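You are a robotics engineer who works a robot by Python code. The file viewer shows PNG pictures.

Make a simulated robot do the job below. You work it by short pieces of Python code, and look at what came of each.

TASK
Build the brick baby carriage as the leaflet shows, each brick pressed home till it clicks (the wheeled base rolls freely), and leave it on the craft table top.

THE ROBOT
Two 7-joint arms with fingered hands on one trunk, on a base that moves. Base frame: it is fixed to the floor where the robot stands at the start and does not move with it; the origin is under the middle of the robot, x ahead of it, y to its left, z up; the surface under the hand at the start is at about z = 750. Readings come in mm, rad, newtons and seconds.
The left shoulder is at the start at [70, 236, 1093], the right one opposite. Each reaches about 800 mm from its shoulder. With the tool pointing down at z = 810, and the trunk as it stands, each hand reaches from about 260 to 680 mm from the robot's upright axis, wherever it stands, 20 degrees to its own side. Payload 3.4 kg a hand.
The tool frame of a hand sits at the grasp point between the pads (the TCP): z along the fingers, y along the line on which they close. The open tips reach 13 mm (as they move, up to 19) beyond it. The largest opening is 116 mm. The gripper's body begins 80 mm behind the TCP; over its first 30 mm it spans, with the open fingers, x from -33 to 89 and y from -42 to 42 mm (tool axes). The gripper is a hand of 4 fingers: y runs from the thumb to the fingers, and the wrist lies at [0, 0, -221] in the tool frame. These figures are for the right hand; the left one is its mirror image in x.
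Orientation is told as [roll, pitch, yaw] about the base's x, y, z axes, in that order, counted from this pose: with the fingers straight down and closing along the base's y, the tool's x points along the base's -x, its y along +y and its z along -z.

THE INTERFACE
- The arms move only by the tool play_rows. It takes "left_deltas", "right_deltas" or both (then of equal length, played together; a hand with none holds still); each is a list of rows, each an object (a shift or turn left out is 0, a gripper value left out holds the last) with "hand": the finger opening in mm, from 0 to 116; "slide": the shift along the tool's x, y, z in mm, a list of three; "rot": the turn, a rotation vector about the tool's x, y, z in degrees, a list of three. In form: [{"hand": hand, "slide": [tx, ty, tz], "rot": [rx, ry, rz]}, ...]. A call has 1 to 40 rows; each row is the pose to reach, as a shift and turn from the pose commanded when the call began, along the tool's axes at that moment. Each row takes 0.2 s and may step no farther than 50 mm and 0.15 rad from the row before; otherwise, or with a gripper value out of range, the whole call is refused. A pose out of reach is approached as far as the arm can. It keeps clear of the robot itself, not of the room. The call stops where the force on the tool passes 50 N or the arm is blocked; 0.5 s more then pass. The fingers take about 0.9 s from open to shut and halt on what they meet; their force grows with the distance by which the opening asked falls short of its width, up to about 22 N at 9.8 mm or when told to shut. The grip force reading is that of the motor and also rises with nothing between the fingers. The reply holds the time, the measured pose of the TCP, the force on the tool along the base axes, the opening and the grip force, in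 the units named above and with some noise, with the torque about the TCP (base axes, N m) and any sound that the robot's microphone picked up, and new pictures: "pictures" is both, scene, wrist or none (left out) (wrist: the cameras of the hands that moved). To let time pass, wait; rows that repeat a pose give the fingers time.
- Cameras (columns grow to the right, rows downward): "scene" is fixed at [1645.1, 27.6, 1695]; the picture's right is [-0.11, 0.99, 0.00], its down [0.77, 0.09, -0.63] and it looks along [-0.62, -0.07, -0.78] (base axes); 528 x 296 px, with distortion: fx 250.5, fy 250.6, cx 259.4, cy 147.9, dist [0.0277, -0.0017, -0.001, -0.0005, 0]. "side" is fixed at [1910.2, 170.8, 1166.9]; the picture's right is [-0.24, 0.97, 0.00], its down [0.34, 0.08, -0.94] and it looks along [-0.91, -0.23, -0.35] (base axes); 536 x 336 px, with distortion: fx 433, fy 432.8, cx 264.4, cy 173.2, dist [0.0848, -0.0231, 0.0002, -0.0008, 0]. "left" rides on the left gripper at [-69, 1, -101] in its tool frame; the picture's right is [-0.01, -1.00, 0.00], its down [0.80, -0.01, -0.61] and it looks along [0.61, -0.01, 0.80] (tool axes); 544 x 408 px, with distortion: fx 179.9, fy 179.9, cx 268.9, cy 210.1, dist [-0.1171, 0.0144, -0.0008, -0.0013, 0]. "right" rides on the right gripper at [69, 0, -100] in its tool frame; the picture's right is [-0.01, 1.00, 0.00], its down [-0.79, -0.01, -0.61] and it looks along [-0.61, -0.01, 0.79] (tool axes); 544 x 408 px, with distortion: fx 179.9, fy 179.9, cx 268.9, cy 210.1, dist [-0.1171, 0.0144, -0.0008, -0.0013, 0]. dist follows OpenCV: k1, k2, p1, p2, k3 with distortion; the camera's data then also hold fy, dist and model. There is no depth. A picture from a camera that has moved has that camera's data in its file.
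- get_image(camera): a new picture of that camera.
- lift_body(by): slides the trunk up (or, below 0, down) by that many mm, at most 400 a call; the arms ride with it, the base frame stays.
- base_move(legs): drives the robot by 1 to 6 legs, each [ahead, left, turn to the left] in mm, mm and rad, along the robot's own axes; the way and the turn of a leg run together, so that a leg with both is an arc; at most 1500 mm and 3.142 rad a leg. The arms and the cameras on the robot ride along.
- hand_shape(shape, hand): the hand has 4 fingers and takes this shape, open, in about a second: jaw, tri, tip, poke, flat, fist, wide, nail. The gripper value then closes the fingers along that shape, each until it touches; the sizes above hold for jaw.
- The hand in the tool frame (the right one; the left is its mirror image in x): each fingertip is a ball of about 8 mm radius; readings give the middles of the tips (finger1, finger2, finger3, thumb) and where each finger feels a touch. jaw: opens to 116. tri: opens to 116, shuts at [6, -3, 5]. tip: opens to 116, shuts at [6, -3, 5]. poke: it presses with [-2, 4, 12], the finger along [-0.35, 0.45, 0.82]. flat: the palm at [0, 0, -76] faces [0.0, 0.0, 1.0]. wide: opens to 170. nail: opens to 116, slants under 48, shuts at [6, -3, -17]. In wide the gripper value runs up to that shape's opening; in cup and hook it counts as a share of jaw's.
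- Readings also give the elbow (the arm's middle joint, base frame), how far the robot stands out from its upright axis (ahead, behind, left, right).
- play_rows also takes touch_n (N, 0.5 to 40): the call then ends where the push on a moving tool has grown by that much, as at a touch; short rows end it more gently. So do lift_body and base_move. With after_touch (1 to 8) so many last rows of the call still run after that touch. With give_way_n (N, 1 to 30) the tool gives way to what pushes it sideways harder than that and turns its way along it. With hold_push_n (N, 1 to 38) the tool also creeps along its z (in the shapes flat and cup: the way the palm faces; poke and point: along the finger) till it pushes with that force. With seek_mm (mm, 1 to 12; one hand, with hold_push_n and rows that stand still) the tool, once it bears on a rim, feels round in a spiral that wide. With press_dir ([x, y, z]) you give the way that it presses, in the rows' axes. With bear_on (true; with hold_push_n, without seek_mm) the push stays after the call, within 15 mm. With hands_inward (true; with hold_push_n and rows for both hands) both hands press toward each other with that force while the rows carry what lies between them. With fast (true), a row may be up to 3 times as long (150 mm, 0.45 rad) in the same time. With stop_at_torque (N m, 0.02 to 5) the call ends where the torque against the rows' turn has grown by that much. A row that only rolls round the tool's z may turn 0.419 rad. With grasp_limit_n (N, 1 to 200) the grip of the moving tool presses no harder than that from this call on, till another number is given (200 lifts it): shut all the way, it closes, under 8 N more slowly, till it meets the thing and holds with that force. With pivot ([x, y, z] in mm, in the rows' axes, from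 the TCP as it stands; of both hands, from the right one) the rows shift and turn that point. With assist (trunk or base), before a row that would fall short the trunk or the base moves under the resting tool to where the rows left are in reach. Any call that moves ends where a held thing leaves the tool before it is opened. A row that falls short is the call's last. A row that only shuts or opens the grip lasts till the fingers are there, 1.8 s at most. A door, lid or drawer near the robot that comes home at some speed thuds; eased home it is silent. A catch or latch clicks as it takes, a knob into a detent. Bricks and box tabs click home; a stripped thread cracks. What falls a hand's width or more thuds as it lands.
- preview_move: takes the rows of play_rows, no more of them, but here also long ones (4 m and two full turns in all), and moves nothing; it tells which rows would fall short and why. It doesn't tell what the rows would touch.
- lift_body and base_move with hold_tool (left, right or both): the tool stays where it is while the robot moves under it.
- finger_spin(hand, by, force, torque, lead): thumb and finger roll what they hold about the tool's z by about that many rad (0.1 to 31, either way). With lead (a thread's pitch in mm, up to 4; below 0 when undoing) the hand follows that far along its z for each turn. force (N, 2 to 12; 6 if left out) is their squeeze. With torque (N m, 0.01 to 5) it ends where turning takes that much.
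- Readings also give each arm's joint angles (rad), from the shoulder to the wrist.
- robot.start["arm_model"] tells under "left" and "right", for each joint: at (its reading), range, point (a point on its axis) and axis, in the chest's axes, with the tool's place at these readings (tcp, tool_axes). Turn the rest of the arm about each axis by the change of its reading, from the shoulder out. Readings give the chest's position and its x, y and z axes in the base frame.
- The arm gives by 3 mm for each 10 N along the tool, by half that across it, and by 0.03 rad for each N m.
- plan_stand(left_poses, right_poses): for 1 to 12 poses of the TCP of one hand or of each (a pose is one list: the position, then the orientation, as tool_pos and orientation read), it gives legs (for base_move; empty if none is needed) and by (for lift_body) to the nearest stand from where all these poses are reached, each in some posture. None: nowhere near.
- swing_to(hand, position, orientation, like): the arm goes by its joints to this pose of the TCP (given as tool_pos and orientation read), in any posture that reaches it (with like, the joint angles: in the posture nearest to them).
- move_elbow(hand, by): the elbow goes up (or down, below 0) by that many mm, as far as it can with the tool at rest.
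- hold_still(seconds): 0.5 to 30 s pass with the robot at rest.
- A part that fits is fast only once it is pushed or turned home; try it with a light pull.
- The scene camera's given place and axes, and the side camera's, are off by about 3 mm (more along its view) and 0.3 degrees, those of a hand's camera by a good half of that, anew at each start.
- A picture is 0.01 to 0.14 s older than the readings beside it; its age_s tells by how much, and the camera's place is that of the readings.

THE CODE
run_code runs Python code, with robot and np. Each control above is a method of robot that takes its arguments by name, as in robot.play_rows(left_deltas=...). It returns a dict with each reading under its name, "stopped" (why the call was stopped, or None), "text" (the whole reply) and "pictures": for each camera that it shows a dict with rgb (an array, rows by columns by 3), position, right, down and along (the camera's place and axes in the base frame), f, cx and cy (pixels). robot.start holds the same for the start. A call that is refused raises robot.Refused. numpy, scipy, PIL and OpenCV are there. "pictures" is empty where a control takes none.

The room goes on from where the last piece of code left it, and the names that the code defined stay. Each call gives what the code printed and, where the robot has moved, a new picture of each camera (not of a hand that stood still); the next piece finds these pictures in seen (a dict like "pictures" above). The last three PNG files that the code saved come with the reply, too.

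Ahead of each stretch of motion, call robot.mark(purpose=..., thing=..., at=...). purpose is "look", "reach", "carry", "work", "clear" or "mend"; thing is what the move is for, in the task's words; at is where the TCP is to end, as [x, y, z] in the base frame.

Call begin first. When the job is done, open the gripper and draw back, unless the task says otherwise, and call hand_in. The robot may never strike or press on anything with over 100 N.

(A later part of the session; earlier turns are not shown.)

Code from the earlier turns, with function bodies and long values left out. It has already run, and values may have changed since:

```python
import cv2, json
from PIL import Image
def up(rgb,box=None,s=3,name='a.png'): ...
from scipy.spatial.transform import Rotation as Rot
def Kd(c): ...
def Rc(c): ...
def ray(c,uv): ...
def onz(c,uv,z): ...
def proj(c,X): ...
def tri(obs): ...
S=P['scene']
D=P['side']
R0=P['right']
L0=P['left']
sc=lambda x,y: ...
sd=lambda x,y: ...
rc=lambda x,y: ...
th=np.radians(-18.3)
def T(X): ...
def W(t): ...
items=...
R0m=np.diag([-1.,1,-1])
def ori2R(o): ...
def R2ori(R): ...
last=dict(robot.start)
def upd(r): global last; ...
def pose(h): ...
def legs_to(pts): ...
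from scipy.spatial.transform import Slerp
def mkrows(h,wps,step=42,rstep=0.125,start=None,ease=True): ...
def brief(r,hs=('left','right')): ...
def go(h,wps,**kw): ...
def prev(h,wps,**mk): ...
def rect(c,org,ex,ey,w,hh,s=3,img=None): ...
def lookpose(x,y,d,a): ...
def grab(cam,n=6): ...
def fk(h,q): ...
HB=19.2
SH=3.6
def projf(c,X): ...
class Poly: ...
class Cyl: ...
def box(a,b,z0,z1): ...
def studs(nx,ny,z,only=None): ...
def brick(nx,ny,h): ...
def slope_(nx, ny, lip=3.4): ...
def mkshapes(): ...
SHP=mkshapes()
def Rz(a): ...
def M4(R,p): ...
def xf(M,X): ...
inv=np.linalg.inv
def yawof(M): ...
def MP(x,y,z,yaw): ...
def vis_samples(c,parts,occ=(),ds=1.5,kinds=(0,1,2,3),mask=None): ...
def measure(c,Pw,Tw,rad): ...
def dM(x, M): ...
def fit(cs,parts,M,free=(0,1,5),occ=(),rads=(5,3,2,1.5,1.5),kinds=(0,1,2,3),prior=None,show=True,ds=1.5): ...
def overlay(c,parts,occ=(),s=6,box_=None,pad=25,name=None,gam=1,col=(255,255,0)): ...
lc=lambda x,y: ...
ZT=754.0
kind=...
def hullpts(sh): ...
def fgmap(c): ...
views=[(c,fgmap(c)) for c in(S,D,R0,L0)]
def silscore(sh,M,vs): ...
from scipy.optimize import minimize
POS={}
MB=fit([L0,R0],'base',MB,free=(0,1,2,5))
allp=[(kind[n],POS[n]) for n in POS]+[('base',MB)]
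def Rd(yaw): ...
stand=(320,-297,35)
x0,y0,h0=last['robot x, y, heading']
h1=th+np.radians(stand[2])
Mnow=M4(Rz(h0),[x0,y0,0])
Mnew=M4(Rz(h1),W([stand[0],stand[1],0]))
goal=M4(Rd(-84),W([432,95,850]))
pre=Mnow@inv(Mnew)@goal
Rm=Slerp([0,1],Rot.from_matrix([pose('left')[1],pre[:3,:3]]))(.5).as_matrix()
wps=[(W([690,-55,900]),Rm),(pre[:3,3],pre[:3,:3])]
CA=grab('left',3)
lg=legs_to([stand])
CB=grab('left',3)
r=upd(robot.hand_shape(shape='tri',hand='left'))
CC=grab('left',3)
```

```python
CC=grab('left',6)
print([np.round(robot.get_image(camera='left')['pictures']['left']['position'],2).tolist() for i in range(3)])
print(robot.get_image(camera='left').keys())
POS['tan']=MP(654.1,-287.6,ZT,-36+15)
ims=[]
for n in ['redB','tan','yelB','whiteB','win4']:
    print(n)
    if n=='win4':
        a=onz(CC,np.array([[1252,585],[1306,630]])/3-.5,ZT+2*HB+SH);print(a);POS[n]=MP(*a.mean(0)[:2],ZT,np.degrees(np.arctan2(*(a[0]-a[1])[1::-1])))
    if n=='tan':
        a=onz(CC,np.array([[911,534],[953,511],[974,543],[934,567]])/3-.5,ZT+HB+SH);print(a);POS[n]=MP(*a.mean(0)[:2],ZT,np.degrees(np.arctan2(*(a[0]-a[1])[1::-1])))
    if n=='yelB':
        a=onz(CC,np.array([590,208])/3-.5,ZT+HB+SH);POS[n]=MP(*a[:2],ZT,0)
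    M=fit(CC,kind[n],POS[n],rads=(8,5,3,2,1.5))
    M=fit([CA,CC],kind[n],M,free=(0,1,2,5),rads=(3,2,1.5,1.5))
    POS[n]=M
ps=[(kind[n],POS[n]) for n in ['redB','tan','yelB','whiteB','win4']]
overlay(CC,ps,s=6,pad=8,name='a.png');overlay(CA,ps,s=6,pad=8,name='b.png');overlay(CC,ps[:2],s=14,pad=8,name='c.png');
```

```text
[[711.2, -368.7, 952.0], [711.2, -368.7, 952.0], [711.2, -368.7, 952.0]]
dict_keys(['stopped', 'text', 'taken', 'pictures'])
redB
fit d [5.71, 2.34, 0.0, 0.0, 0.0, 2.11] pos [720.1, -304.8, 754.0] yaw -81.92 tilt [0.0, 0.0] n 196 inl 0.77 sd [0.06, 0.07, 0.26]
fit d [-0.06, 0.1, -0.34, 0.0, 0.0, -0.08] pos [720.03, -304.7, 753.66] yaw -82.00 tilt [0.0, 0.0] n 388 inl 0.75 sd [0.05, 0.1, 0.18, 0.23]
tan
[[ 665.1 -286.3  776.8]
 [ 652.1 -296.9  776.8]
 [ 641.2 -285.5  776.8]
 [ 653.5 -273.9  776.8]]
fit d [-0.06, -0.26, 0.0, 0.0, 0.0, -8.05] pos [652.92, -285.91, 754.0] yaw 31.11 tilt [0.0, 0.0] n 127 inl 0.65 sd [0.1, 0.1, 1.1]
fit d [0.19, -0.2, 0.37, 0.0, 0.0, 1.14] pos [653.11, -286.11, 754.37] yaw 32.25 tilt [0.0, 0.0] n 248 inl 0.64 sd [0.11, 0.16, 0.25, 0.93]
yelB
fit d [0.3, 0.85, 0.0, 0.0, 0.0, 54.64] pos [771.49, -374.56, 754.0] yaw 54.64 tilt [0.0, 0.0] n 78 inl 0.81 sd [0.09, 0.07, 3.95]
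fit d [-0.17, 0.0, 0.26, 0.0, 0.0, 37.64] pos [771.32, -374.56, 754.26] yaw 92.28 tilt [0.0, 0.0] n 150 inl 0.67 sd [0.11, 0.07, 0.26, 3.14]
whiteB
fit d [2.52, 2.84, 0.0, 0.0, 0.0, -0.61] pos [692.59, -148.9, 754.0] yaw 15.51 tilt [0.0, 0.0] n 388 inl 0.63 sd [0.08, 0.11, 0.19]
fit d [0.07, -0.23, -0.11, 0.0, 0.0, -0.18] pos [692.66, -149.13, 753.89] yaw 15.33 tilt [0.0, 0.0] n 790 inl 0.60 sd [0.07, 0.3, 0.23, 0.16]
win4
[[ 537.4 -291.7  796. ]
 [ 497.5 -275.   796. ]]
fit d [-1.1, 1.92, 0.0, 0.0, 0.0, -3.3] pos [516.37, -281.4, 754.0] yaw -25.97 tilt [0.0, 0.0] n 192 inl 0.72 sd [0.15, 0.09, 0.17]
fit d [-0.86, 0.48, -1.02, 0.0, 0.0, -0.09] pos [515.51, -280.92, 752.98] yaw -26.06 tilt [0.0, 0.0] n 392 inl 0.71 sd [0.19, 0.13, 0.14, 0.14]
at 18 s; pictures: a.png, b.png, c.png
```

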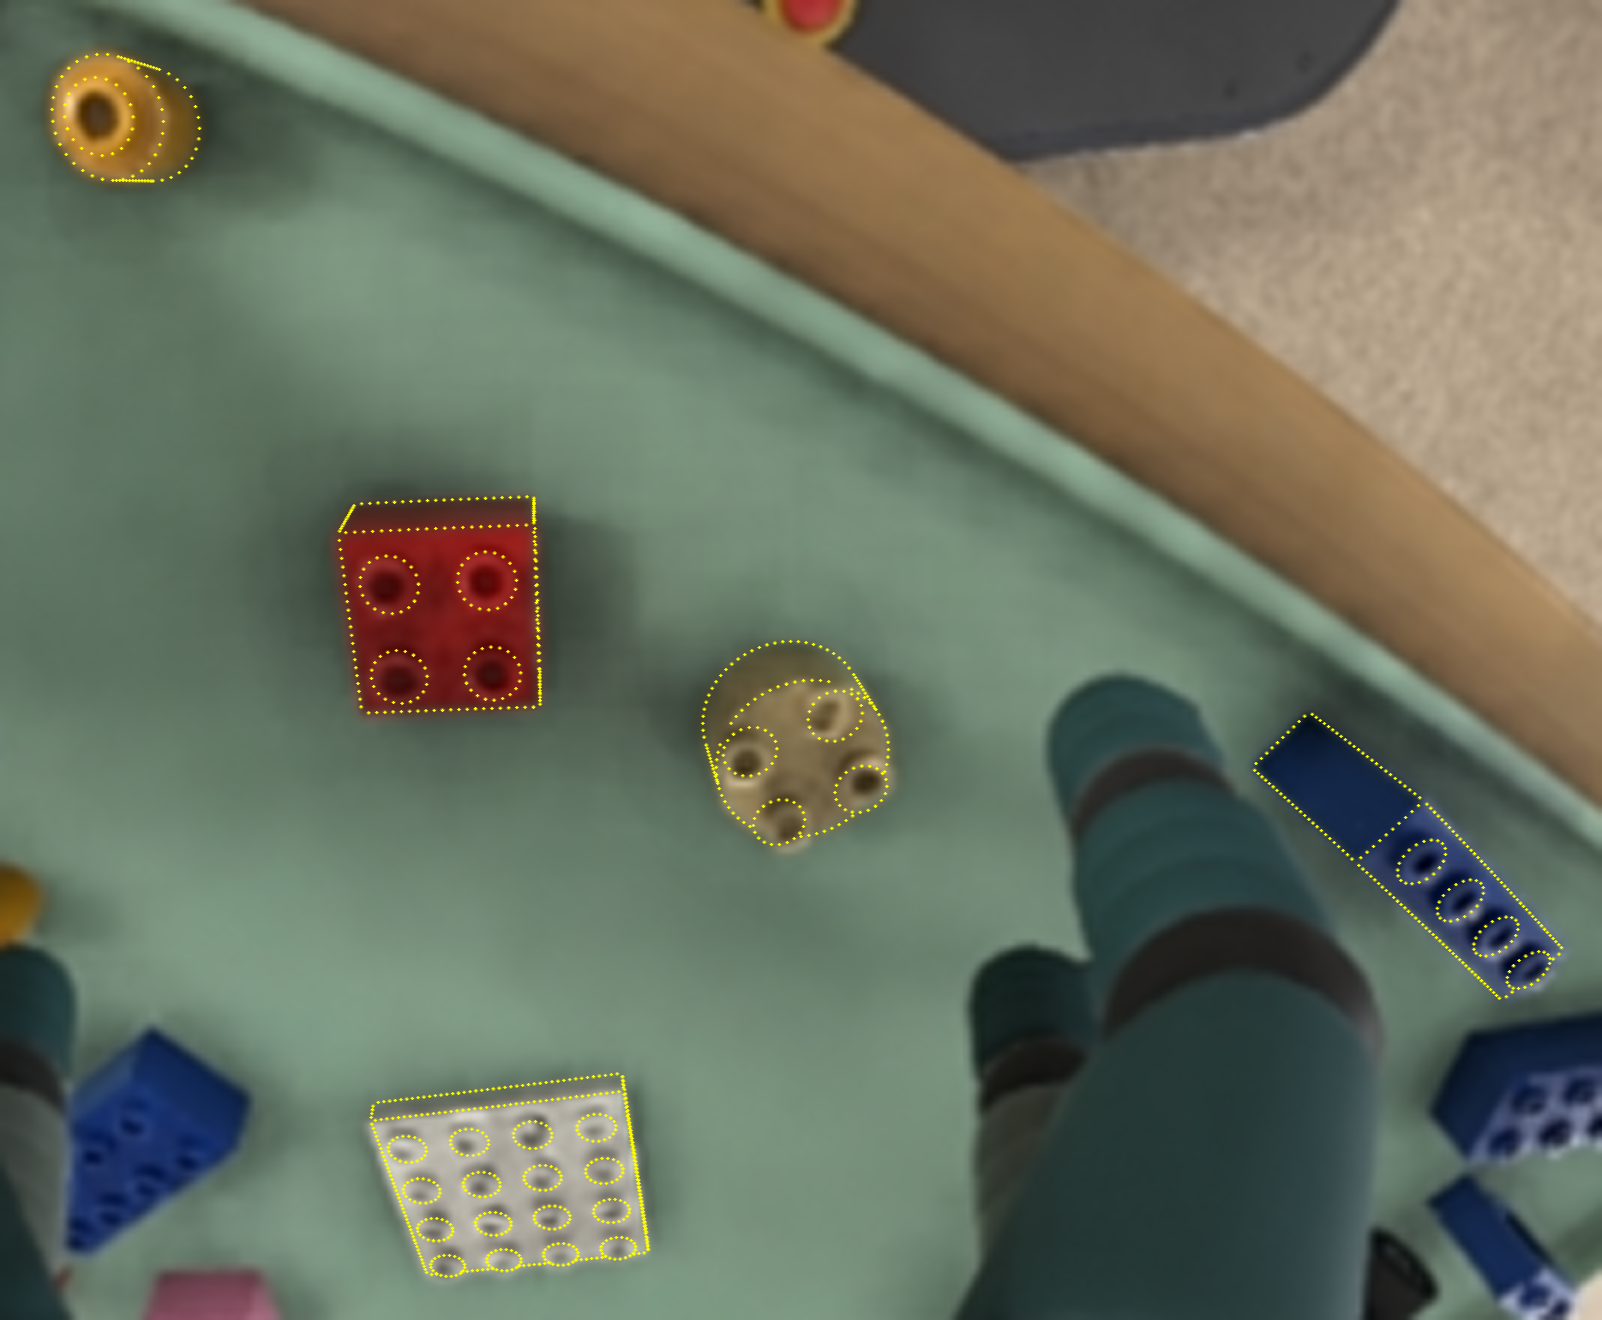

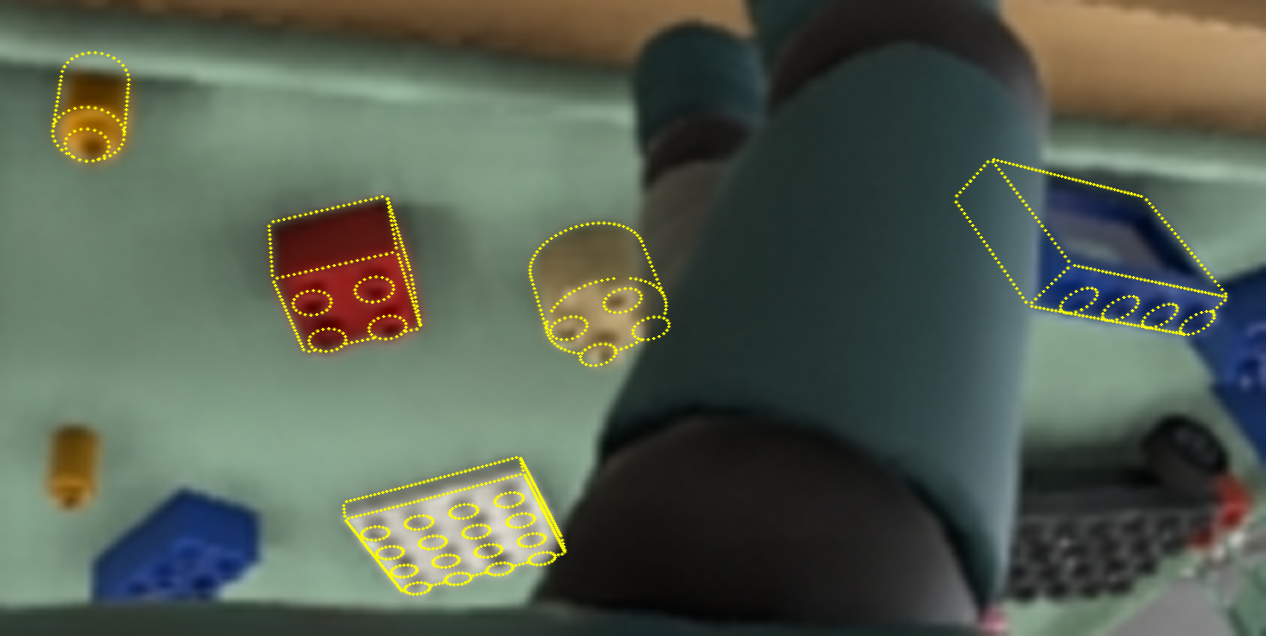

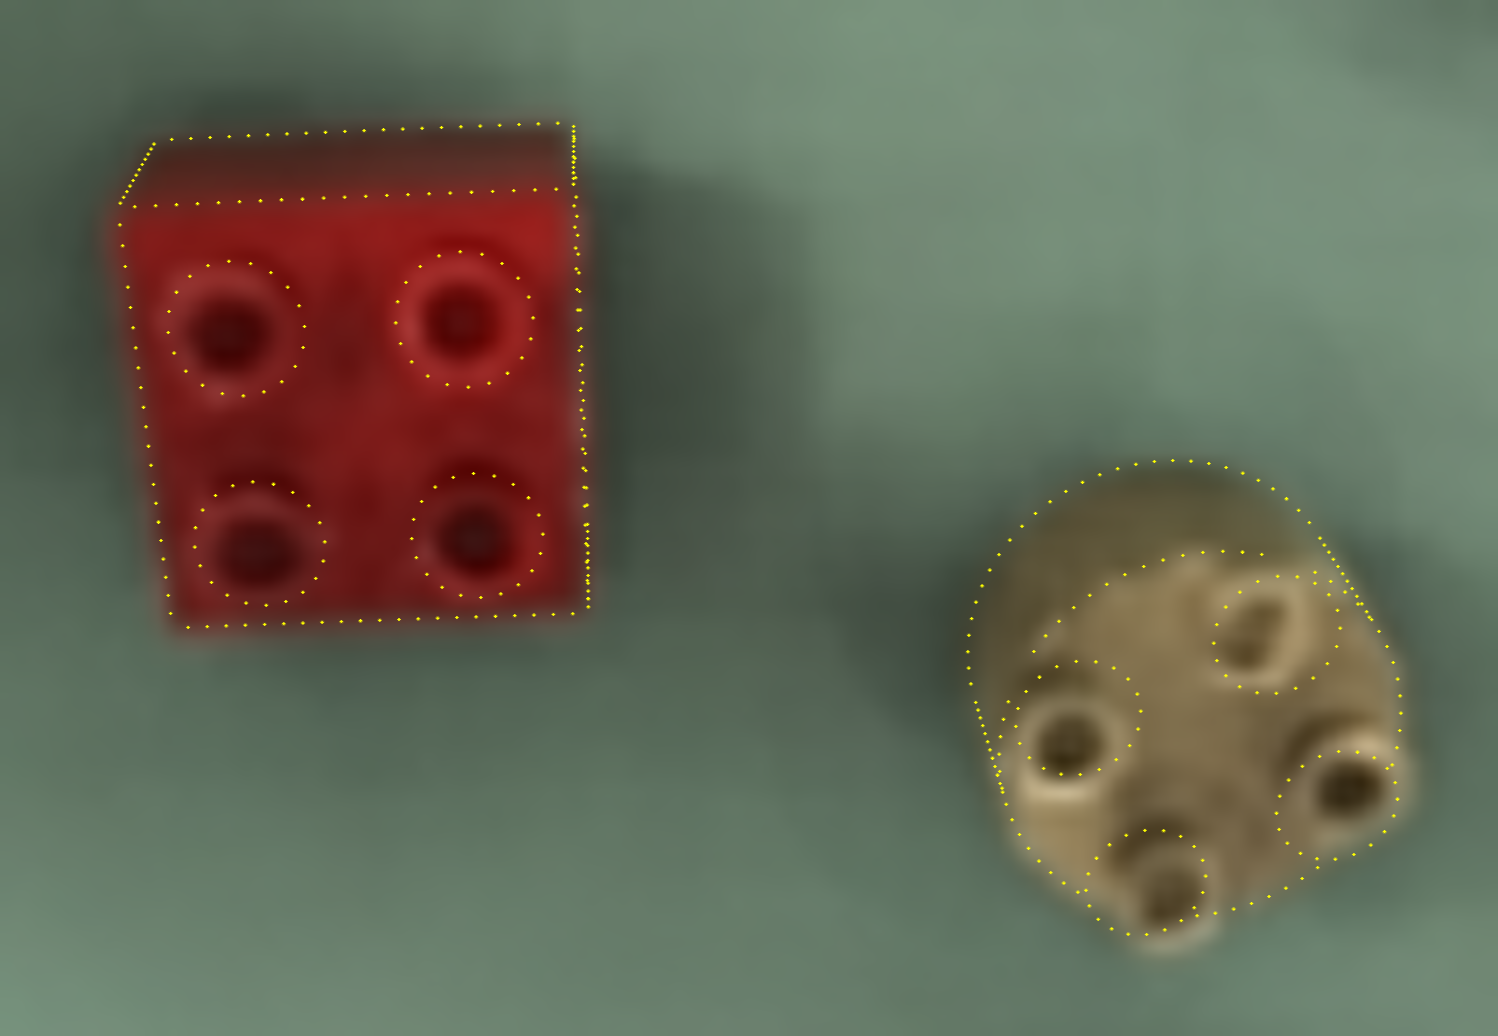

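```python
Mb=POS['redB'];R=Rd(yawof(Mb))
p=Mb[:3,3]+[0,0,48]-R@np.array([-6,-3,0])
robot.mark(purpose='reach',thing='red 2x2 brick',at=list(p-[0,0,30]))
r=go('left',[(p,R,50)],step=20)
print(r['left_fingertips'])
C1=grab('left',4)
a=robot.get_image(camera='left')['pictures']['left']['rgb'].astype(float);print('noise',(a-C1['rgb']).std())
overlay(C1,[('b22',Mb)],s=4,box_=(100,0,440,320),name='a.png');
```

```text
stopped: None clock 19.2
left pos [722.2, -297.8, 801.5] T [447.2 103.9 801.5] ori [-0.002, -0.002, -1.431] F [-0.6, 0.0, 0.6] tq [-0.02, 0.02, -0.05] w 52.5 g 1.0 q [1.883, 1.316, -2.171, 2.37, -1.735, 1.309, -2.239] elb [ 169.7  202.9 1109.2]
  > left joints allow a turn about the tool's z of: [0.698, -5.236]
[[-19.1, 34.4, 5.7], [19.2, 35.7, 4.6], [19.3, -34.9, 5.1], [-19.4, -33.7, 4.5]]
noise 1.0316129776270069
at 19 s; pictures: scene, left, side, a.png
```

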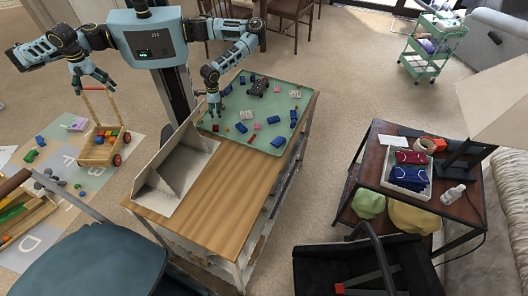

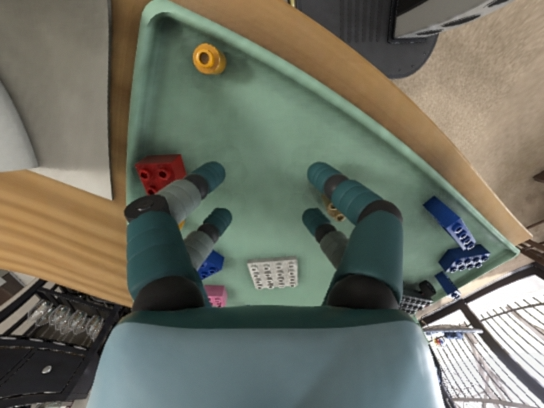

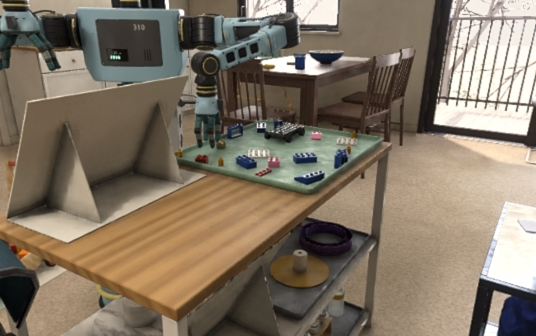

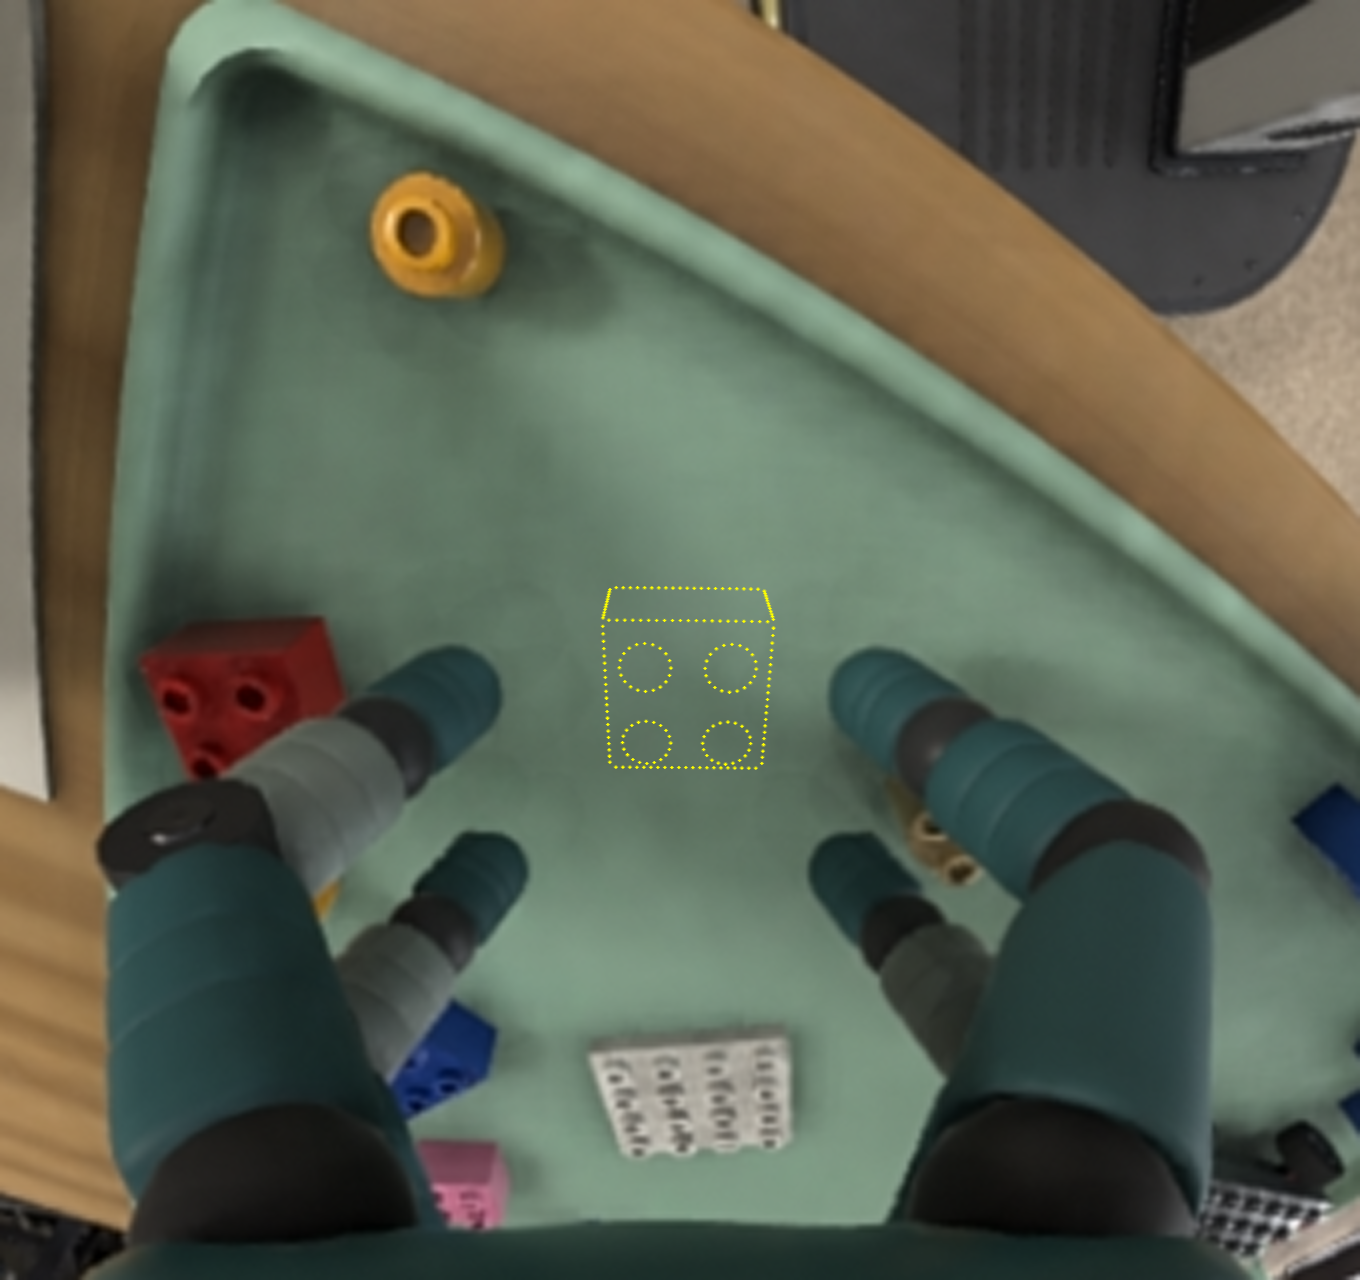

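```python
print(r['text'])
up(seen['scene']['rgb'],(170,60,290,160),10,'a.png');up(seen['side']['rgb'],(150,70,290,190),9,'b.png')
print(mkrows('left',[(p,R,50)],step=20,start=(np.array([704.4,-301.8,849.8]),ori2R([-0.001,-0.012,-1.474]))))
a=onz(C1,np.array([[176,700],[251,696],[206,765]])/4-.5+[100,0],ZT+HB+SH);print(a)
```

```text
clock: 19.2
left_tool_pos: [722.2, -297.8, 801.5]
left_orientation: [-0.002, -0.002, -1.431]
left_force: [-0.6, 0.0, 0.6]
left_wrist_torque: [-0.02, 0.02, -0.05]
left_gripper_width: 52.5
left_grasp_force: 1.0
left_shape: tri
left_fingertips: [[-19.1, 34.4, 5.7], [19.2, 35.7, 4.6], [19.3, -34.9, 5.1], [-19.4, -33.7, 4.5]]
left_joint angles: [1.883, 1.316, -2.171, 2.37, -1.735, 1.309, -2.239]
left_elbow: [489.8, -116.6, 1109.2]
right_tool_pos: [871.9, -743.9, 1019.1]
right_orientation: [0.0, 0.002, 0.29]
right_force: [-0.3, -0.2, 0.0]
right_wrist_torque: [-0.01, 0.01, 0.0]
right_gripper_width: 115.8
right_grasp_force: 0.0
right_shape: jaw
right_fingertips: [[18.9, 65.8, 4.6], [-18.6, 66.7, 5.3], [-18.7, -66.8, 6.2], [19.4, -65.5, 4.9]]
right_joint angles: [1.536, 1.044, -1.004, 2.194, -1.251, 2.009, 2.789]
right_elbow: [826.3, -1013.3, 1102.8]
left joints allow a turn about the tool's z of: [0.698, -5.236]
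trunk travel left (down, up): [-600.0, 340.0]
robot x, y, heading: [476.7, -639.6, 0.289]
stands out: [402.0, 263.0, 564.0, 532.0]
chest position: [478.0, -637.4, 1093.9]
chest axes: [[0.9583, 0.2858, -0.0021], [-0.2858, 0.9583, -0.0001], [0.0019, 0.0007, 1.0]]
[{'slide': [0.3832528923807432, 3.0115456077383604, 8.015679009869928], 'rot': [-0.012000324663577313, 0.11436967270591235, -0.4088191547400697], 'hand': 52.083333333333336}, {'slide': [1.149758677142184, 9.03463682321496, 24.047037029609783], 'rot': [-0.03600097399073228, 0.34310901811773675, -1.226457464220254], 'hand': 51.25}, {'slide': [1.9162644619036828, 15.05772803869157, 40.07839504934975], 'rot': [-0.06000162331788691, 0.5718483635295614, -2.0440957737003966], 'hand': 50.416666666666664}, {'slide': [2.299517354284426, 18.06927364642993, 48.09407405921968], 'rot': [-0.07200194798146421, 0.6862180362354733, -2.452914928440482], 'hand': 50.0}]
[[ 822.3 -292.8  776.8]
 [ 805.8 -295.6  776.8]
 [ 819.4 -277.7  776.8]]
at 19 s; pictures: a.png, b.png
```

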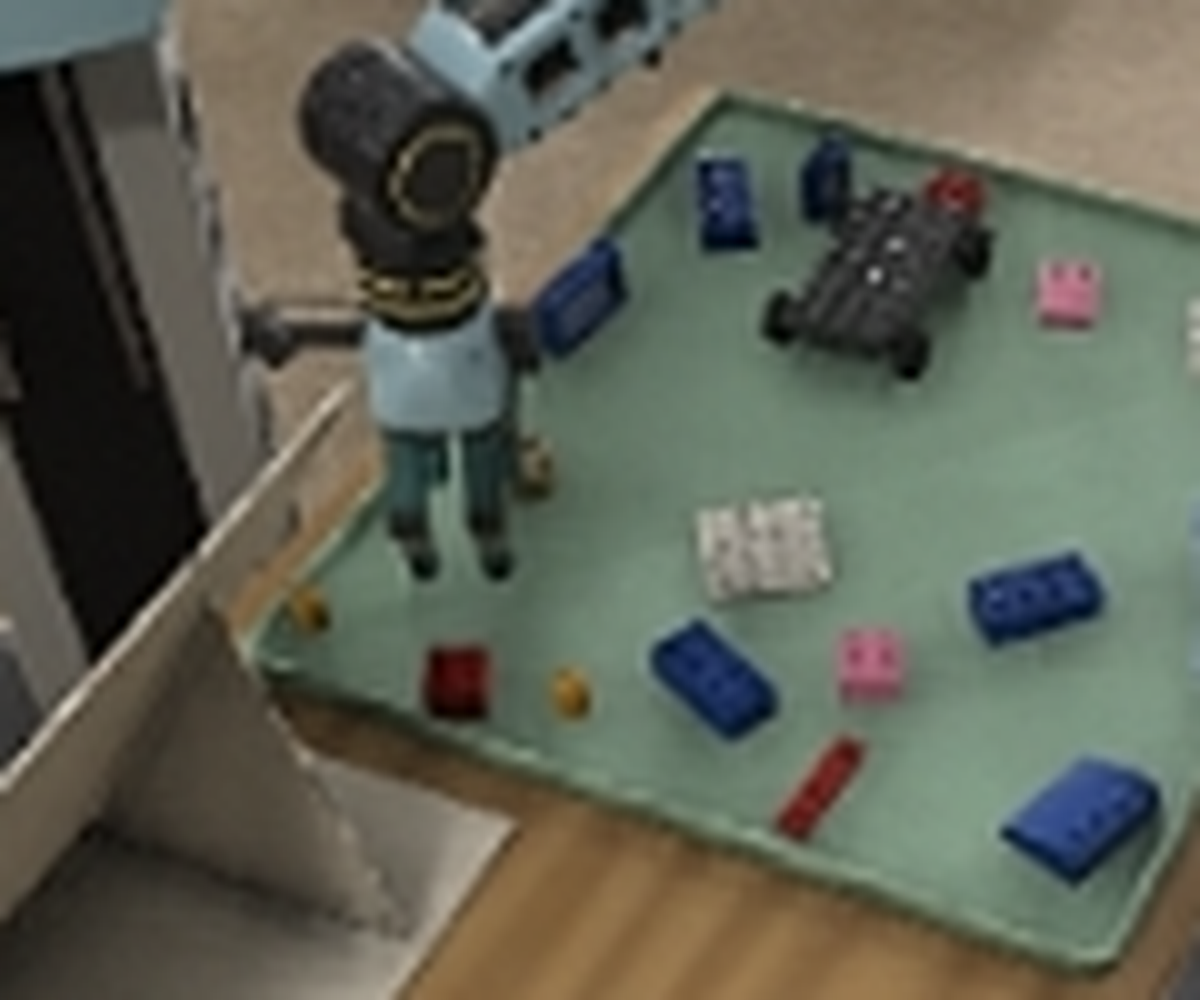

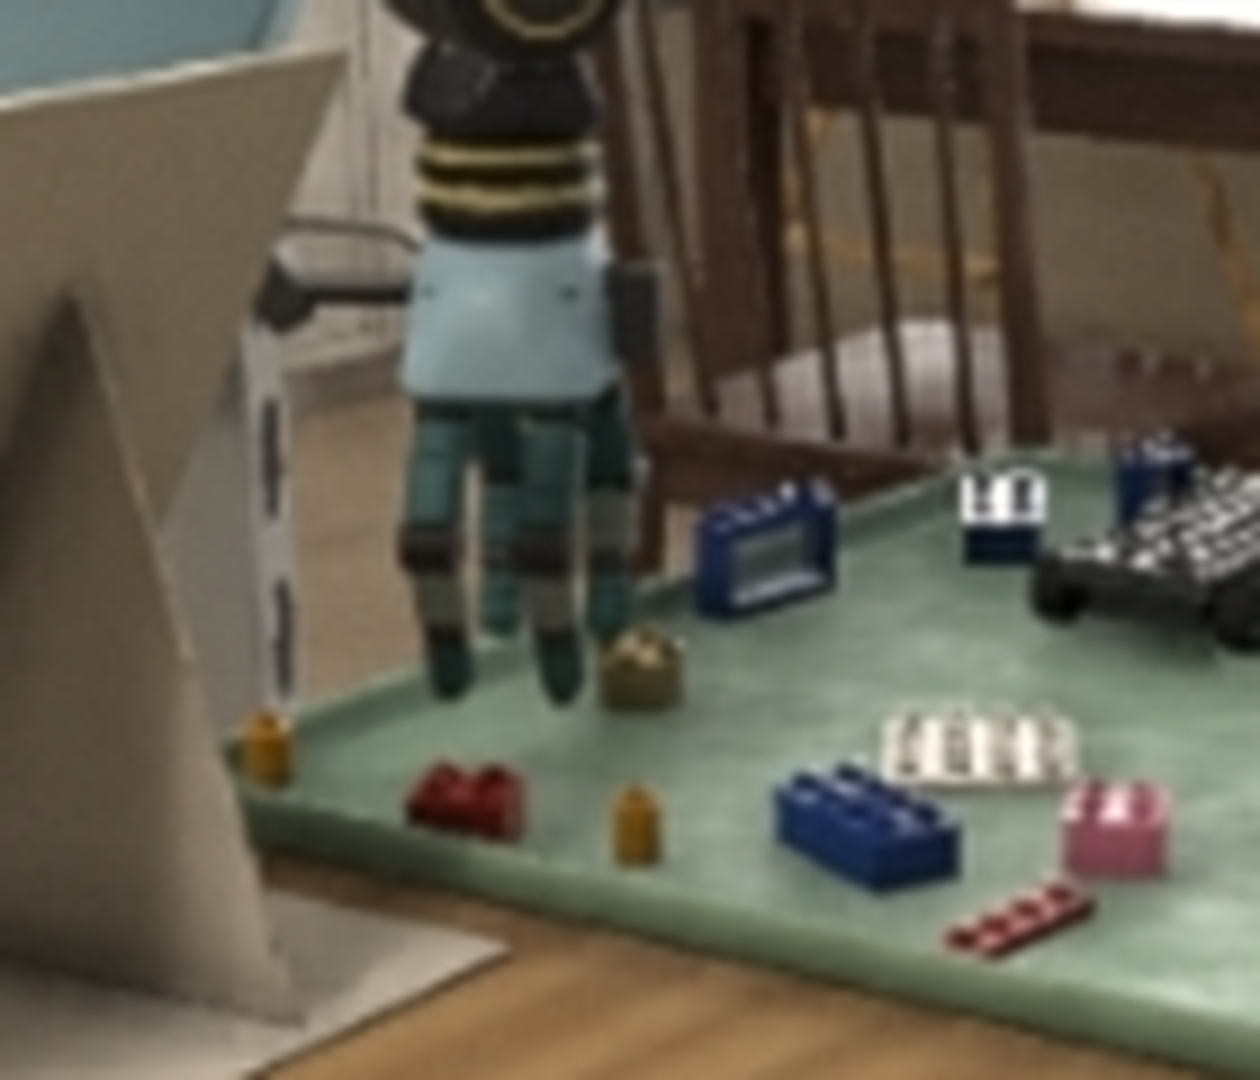

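```python
SH=4.5;SRI=3.0
_cs=Cyl.samples
def _s2(s,cam,ds):
    p,t,k=_cs(s,cam,ds)
    if s.stud:
        a=np.arange(12)*np.pi/6;u=np.c_[np.cos(a),np.sin(a)]
        p=np.vstack([p,np.c_[s.c+SRI*u,np.full(12,s.z1)]]);t=np.vstack([t,np.c_[-u[:,1],u[:,0],0*a]]);k=np.r_[k,np.full(12,4)]
    return p,t,k
Cyl.samples=_s2
SHP=mkshapes()
vis_samples.__defaults__=((),1.5,(0,1,2,3,4),None)
d=list(fit.__defaults__);d[3]=(0,1,4);fit.__defaults__=tuple(d)
def handmask(c):
    m=np.zeros(c['rgb'].shape[:2],bool);m[300:]=True;return m
def polymask(c,polys):
    m=np.zeros(c['rgb'].shape[:2],np.uint8);m[303:]=1
    for p in polys: cv2.fillPoly(m,[np.round(np.array(p)).astype(np.int32)],1)
    return m>0
C1['mask']=polymask(C1,[[(120,205),(155,192),(185,176),(215,158),(230,175),(190,230),(130,300)],[(305,160),(330,160),(405,205),(405,300),(330,300),(300,215)]])
M=MP(812.6,-286.6,ZT,-80.4)
M=fit(C1,'b22',M,rads=(5,3,2,1.5))
M2=fit(C1,'b22',M,free=(0,1,2,3,4,5),rads=(4,3,2,1.5))
print(T(M[:3,3]))
fit(C1,'r1',POS['yelB'],free=(0,1));fit(C1,'p44',POS['whiteB']);fit(C1,'w4',POS['win4'])
fit([CA,CC,C1],'r1',POS['yelB'],free=(0,1,2));fit([CA,CC,C1],'p44',POS['whiteB'],free=(0,1,2,5));fit([CA,CC],'b22',POS['redB'],free=(0,1,2,5))
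Image.fromarray(np.hstack([overlay(C1,[('b22',m)],s=10,box_=(120,140,200,215)) for m in(M,M2)])).save('a.png')
overlay(seen['side'],[('b22',M),('b22',POS['redB']),('r1',POS['yelB']),('r2',POS['tan'])],s=12,pad=8,name='b.png');
```

```text
fit d [0.04, 0.25, 0.0, 0.0, 0.0, -0.9] pos [812.64, -286.35, 754.0] yaw -81.30 tilt [0.0, 0.0] n 87 inl 0.77 sd [0.09, 0.08, 0.38]
fit d [0.02, 0.07, 0.07, 0.57, -0.22, 0.07] pos [812.66, -286.28, 754.07] yaw -81.22 tilt [-0.22, -0.57] n 85 inl 0.78 sd [0.43, 0.3, 0.63, 0.46, 0.59, 0.42]
[529.5 143.1 754. ]
fit d [-1.68, 0.01, 0.0, 0.0, 0.0, 0.0] pos [769.64, -374.54, 754.26] yaw 92.28 tilt [0.0, 0.0] n 74 inl 0.82 sd [0.07, 0.05]
fit d [-1.07, 0.87, 0.0, 0.0, 0.0, 0.26] pos [691.59, -148.27, 753.89] yaw 15.59 tilt [0.0, 0.0] n 293 inl 0.71 sd [0.09, 0.11, 0.21]
fit d [-2.84, 0.4, 0.0, 0.0, 0.0, 0.7] pos [512.66, -280.52, 752.98] yaw -25.36 tilt [0.0, 0.0] n 248 inl 0.75 sd [0.18, 0.09, 0.11]
fit d [-1.58, 0.02, -0.04, 0.0, 0.0, 0.0] pos [769.74, -374.53, 754.22] yaw 92.28 tilt [0.0, 0.0] n 206 inl 0.65 sd [0.08, 0.04, 0.23]
fit d [-0.23, -0.97, 1.19, 0.0, 0.0, -0.07] pos [692.43, -150.1, 755.09] yaw 15.26 tilt [0.0, 0.0] n 936 inl 0.64 sd [0.06, 0.27, 0.2, 0.14]
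fit d [-0.03, -0.04, 0.1, 0.0, 0.0, 0.06] pos [720.0, -304.75, 753.76] yaw -81.94 tilt [0.0, 0.0] n 360 inl 0.80 sd [0.05, 0.1, 0.19, 0.23]
at 19 s; pictures: a.png, b.png
```

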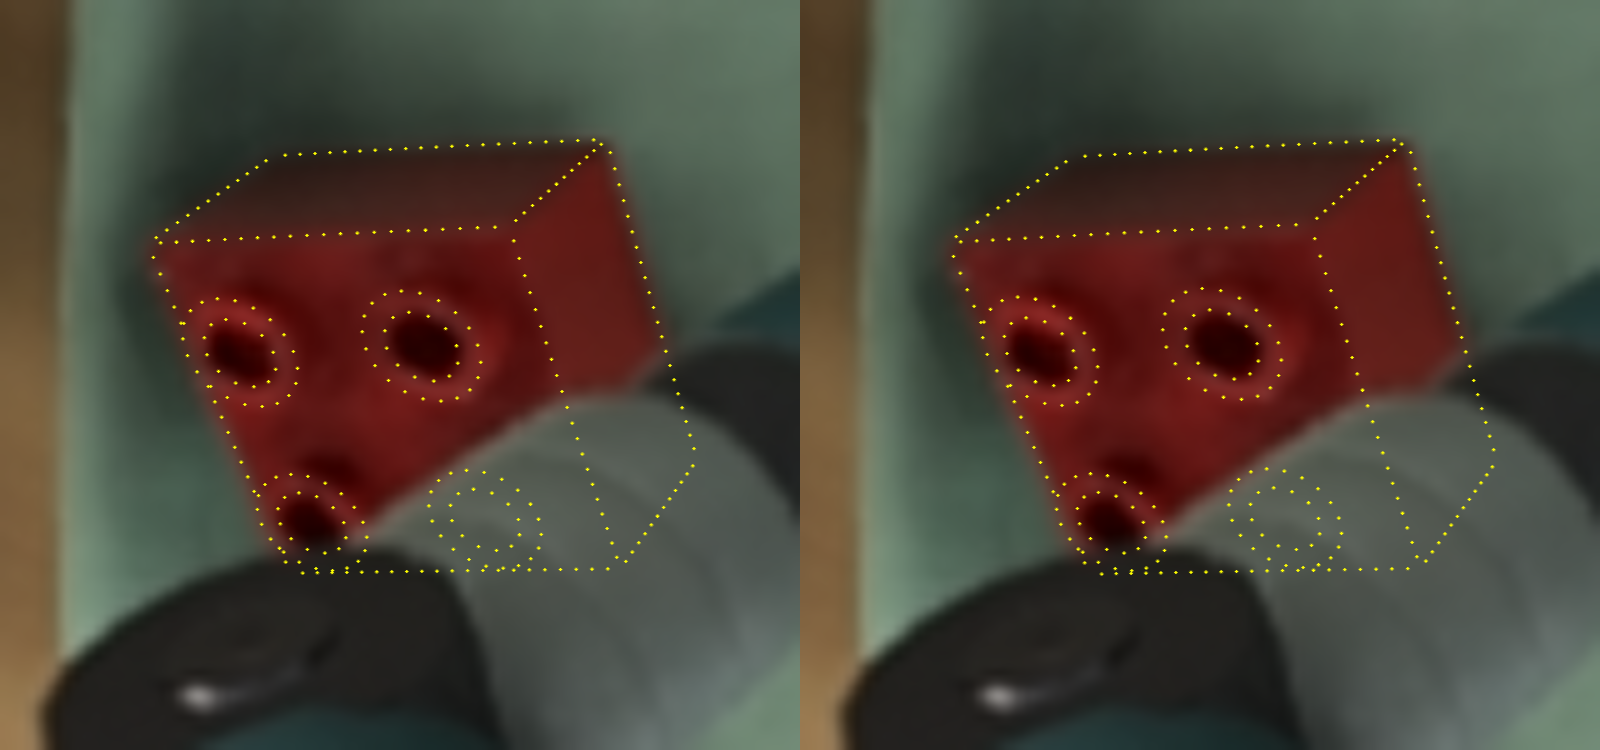

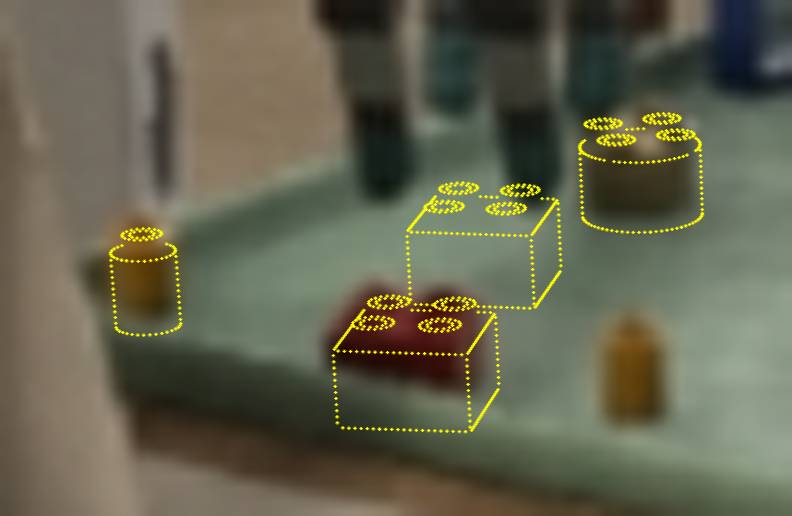

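```python
for n in ['blueA','win2A','pink','blueB','blueC']:
    POS[n]=fit(CC,kind[n],POS[n],rads=(5,3,2,1.5))
REF={}
for n in ['yelB','whiteB','win4','blueA','win2A','pink','blueB']:
    M_=POS[n].copy();M_[2,3]=ZT;REF[n]=fit(CC,kind[n],M_,free=(0,1) if n=='yelB' else (0,1,5),rads=(2,1.5,1.5),show=False)
def resect(c,names,free=(0,1,2,3,4,5)):
    C=M4(np.eye(3),c['position'])
    N=fit(c,[(kind[n],inv(C)@REF[n]) for n in names],C,free=free,rads=(3,2,1.5,1.5,1.2))
resect(CC,list(REF))
resect(CB,list(REF))
resect(C1,['yelB','whiteB','win4','blueA','win2A'])
resect(CA,['yelB','whiteB','blueB'])
print(C1['position'],C1['along']*1000,C1['age_s'],CC['position'],CC['along']*1000)
print(seen['left']['position'],seen['left']['age_s'],r['pictures'].keys())
```

```text
fit d [0.06, -0.6, 0.0, 0.0, 0.0, -1.61] pos [408.27, -216.07, 754.0] yaw 14.12 tilt [0.0, 0.0] n 232 inl 0.75 sd [0.15, 0.11, 0.35]
fit d [-0.31, -0.67, 0.0, 0.0, 0.0, 5.58] pos [392.18, -156.12, 754.0] yaw 151.98 tilt [0.0, 0.0] n 172 inl 0.75 sd [0.36, 0.23, 0.44]
fit d [6.1, 6.0, 0.0, 0.0, 0.0, 12.66] pos [777.83, -80.24, 754.0] yaw 99.98 tilt [0.0, 0.0] n 155 inl 0.75 sd [0.14, 0.22, 0.61]
fit d [4.1, 0.77, 0.0, 0.0, 0.0, -3.18] pos [791.98, -162.62, 754.0] yaw 46.61 tilt [0.0, 0.0] n 153 inl 0.64 sd [0.2, 0.22, 0.33]
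fit d [1.61, 1.86, 0.0, 0.0, 0.0, -0.81] pos [708.16, -5.7, 754.0] yaw 115.73 tilt [0.0, 0.0] n 156 inl 0.41 sd [0.25, 0.32, 0.66]
fit d [-0.07, -0.18, -0.17, 0.06, -0.01, -0.01] pos [711.13, -368.88, 951.83] yaw -0.01 tilt [-0.01, -0.06] n 1242 inl 0.75 sd [0.15, 0.17, 0.21, 0.05, 0.03, 0.01]
fit d [-0.06, -0.27, -0.12, 0.05, -0.01, -0.02] pos [710.84, -369.37, 952.08] yaw -0.02 tilt [-0.01, -0.05] n 1254 inl 0.74 sd [0.15, 0.17, 0.21, 0.05, 0.03, 0.02]
fit d [-1.84, -0.18, 0.26, 0.08, -0.06, -0.08] pos [729.36, -366.98, 902.66] yaw -0.08 tilt [-0.06, -0.08] n 986 inl 0.73 sd [0.11, 0.14, 0.18, 0.05, 0.02, 0.01]
fit d [-11.89, -2.12, 6.83, -0.79, -2.23, -0.77] pos [706.31, -530.32, 957.53] yaw -0.75 tilt [-2.23, 0.81] n 563 inl 0.66 sd [0.75, 0.36, 0.97, 0.12, 0.14, 0.07]
[ 731.2 -366.8  902.4] [ -89.5  599.5 -795.3] 0.046 [ 711.2 -368.7  952. ] [ -64.   594.2 -801.8]
[ 731.2 -366.8  902.4] 0.046 dict_keys([])
at 19 s; pictures: none, as the robot has not moved
```

```python
def shift(a,b,box_):
    x0,y0,x1,y1=box_
    A=cv2.GaussianBlur(a.astype(np.float32).mean(2),(0,0),.7)[y0:y1,x0:x1];B=cv2.GaussianBlur(b.astype(np.float32).mean(2),(0,0),.7)[y0:y1,x0:x1]
    w=np.eye(2,3,dtype=np.float32);cc,w=cv2.findTransformECC(A,B,w,cv2.MOTION_TRANSLATION,(3,100,1e-6),None,1);return np.round(w[:,2].astype(float),3).tolist(),round(cc,3)
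S1=grab('scene',4);D1=grab('side',4)
print('tray',shift(S['rgb'],S1['rgb'],(235,100,305,152)),shift(S['rgb'],S1['rgb'],(240,70,315,105)),'other',shift(S['rgb'],S1['rgb'],(380,130,470,200)),shift(S['rgb'],S1['rgb'],(120,170,200,230)))
print('tray',shift(D['rgb'],D1['rgb'],(235,140,360,195)),'other',shift(D['rgb'],D1['rgb'],(10,170,120,250)))
# table features in the two hand pictures
org=np.array([640,-460,750.])
a=rect(CC,org,np.array([1.,0,0]),np.array([0,1.,0]),300,220,3);b=rect(C1,org,np.array([1.,0,0]),np.array([0,1.,0]),300,220,3)
Image.fromarray(np.hstack([a,b])).save('a.png')
```

```text
tray ([-0.011, 0.039], 0.978) ([-0.287, 0.357], 0.599) other ([-0.024, -0.003], 1.0) ([0.021, -0.004], 0.995)
tray ([-0.051, 0.052], 0.949) other ([0.026, 0.024], 0.999)
at 19 s; pictures: a.png
```

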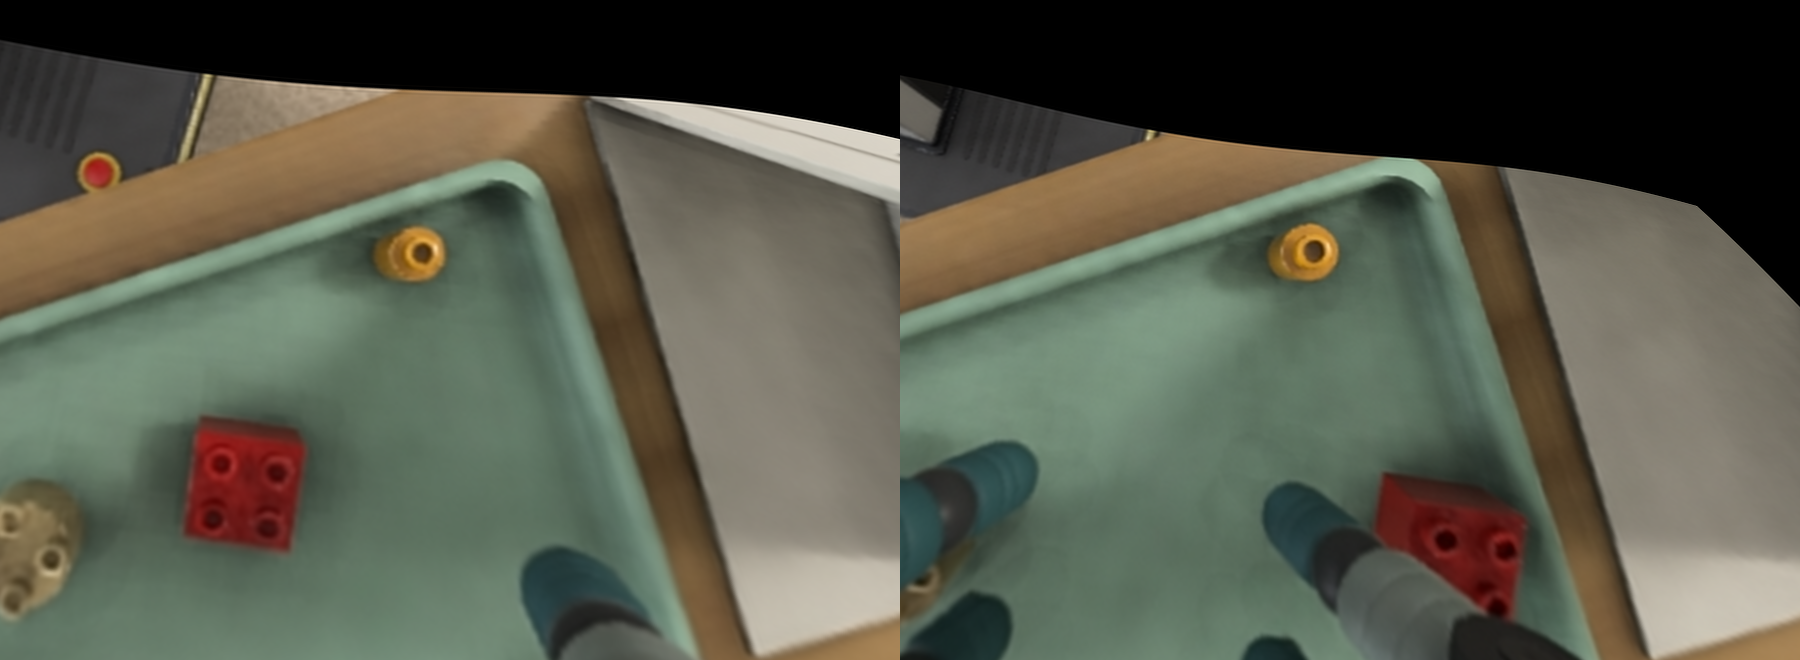

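```python
POS['redB']=MP(812.6+1.8,-286.3,ZT,-81.3)
Mb=POS['redB'];R=Rd(8.7)
p=Mb[:3,3]+[0,0,55]-R@np.array([-19,0,0]);print(T(p))
p0,R0_=pose('left')
wps=[((p0+p)/2+[0,0,14],Rd(-37),46),(p,R,42)]
prev('left',wps)
robot.mark(purpose='mend',thing='red 2x2 brick',at=list(p-[0,0,37]))
r=go('left',wps,step=20)
print(r['left_fingertips'])
C1=grab('left',4)
overlay(C1,[('b22',Mb)],s=4,box_=(100,0,440,320),name='a.png');
```

```text
[514.2 135.1 809. ]
every row is in reach
left fingertips at the last pose, as now bent (base frame): [[809.0, -253.0, 805.0], [772.0, -259.0, 805.0], [782.0, -326.0, 804.0], [819.0, -319.0, 804.0]]
stopped: None clock 22.7
left pos [796.0, -288.6, 809.7] T [514.4 135.8 809.7] ori [0.002, -0.005, 0.151] F [-0.5, 0.3, 0.6] tq [-0.02, -0.04, -0.03] w 42.3 g 0.1 q [1.789, 1.101, -2.028, 2.094, -1.625, 1.293, -0.733] elb [ 231.5  212.7 1117.5]
  > left joints allow a turn about the tool's z of: [2.269, -3.665]
[[-19.0, 29.2, 5.2], [18.5, 29.0, 4.8], [18.8, -29.5, 4.4], [-19.5, -29.1, 4.9]]
at 23 s; pictures: scene, left, side, a.png
```

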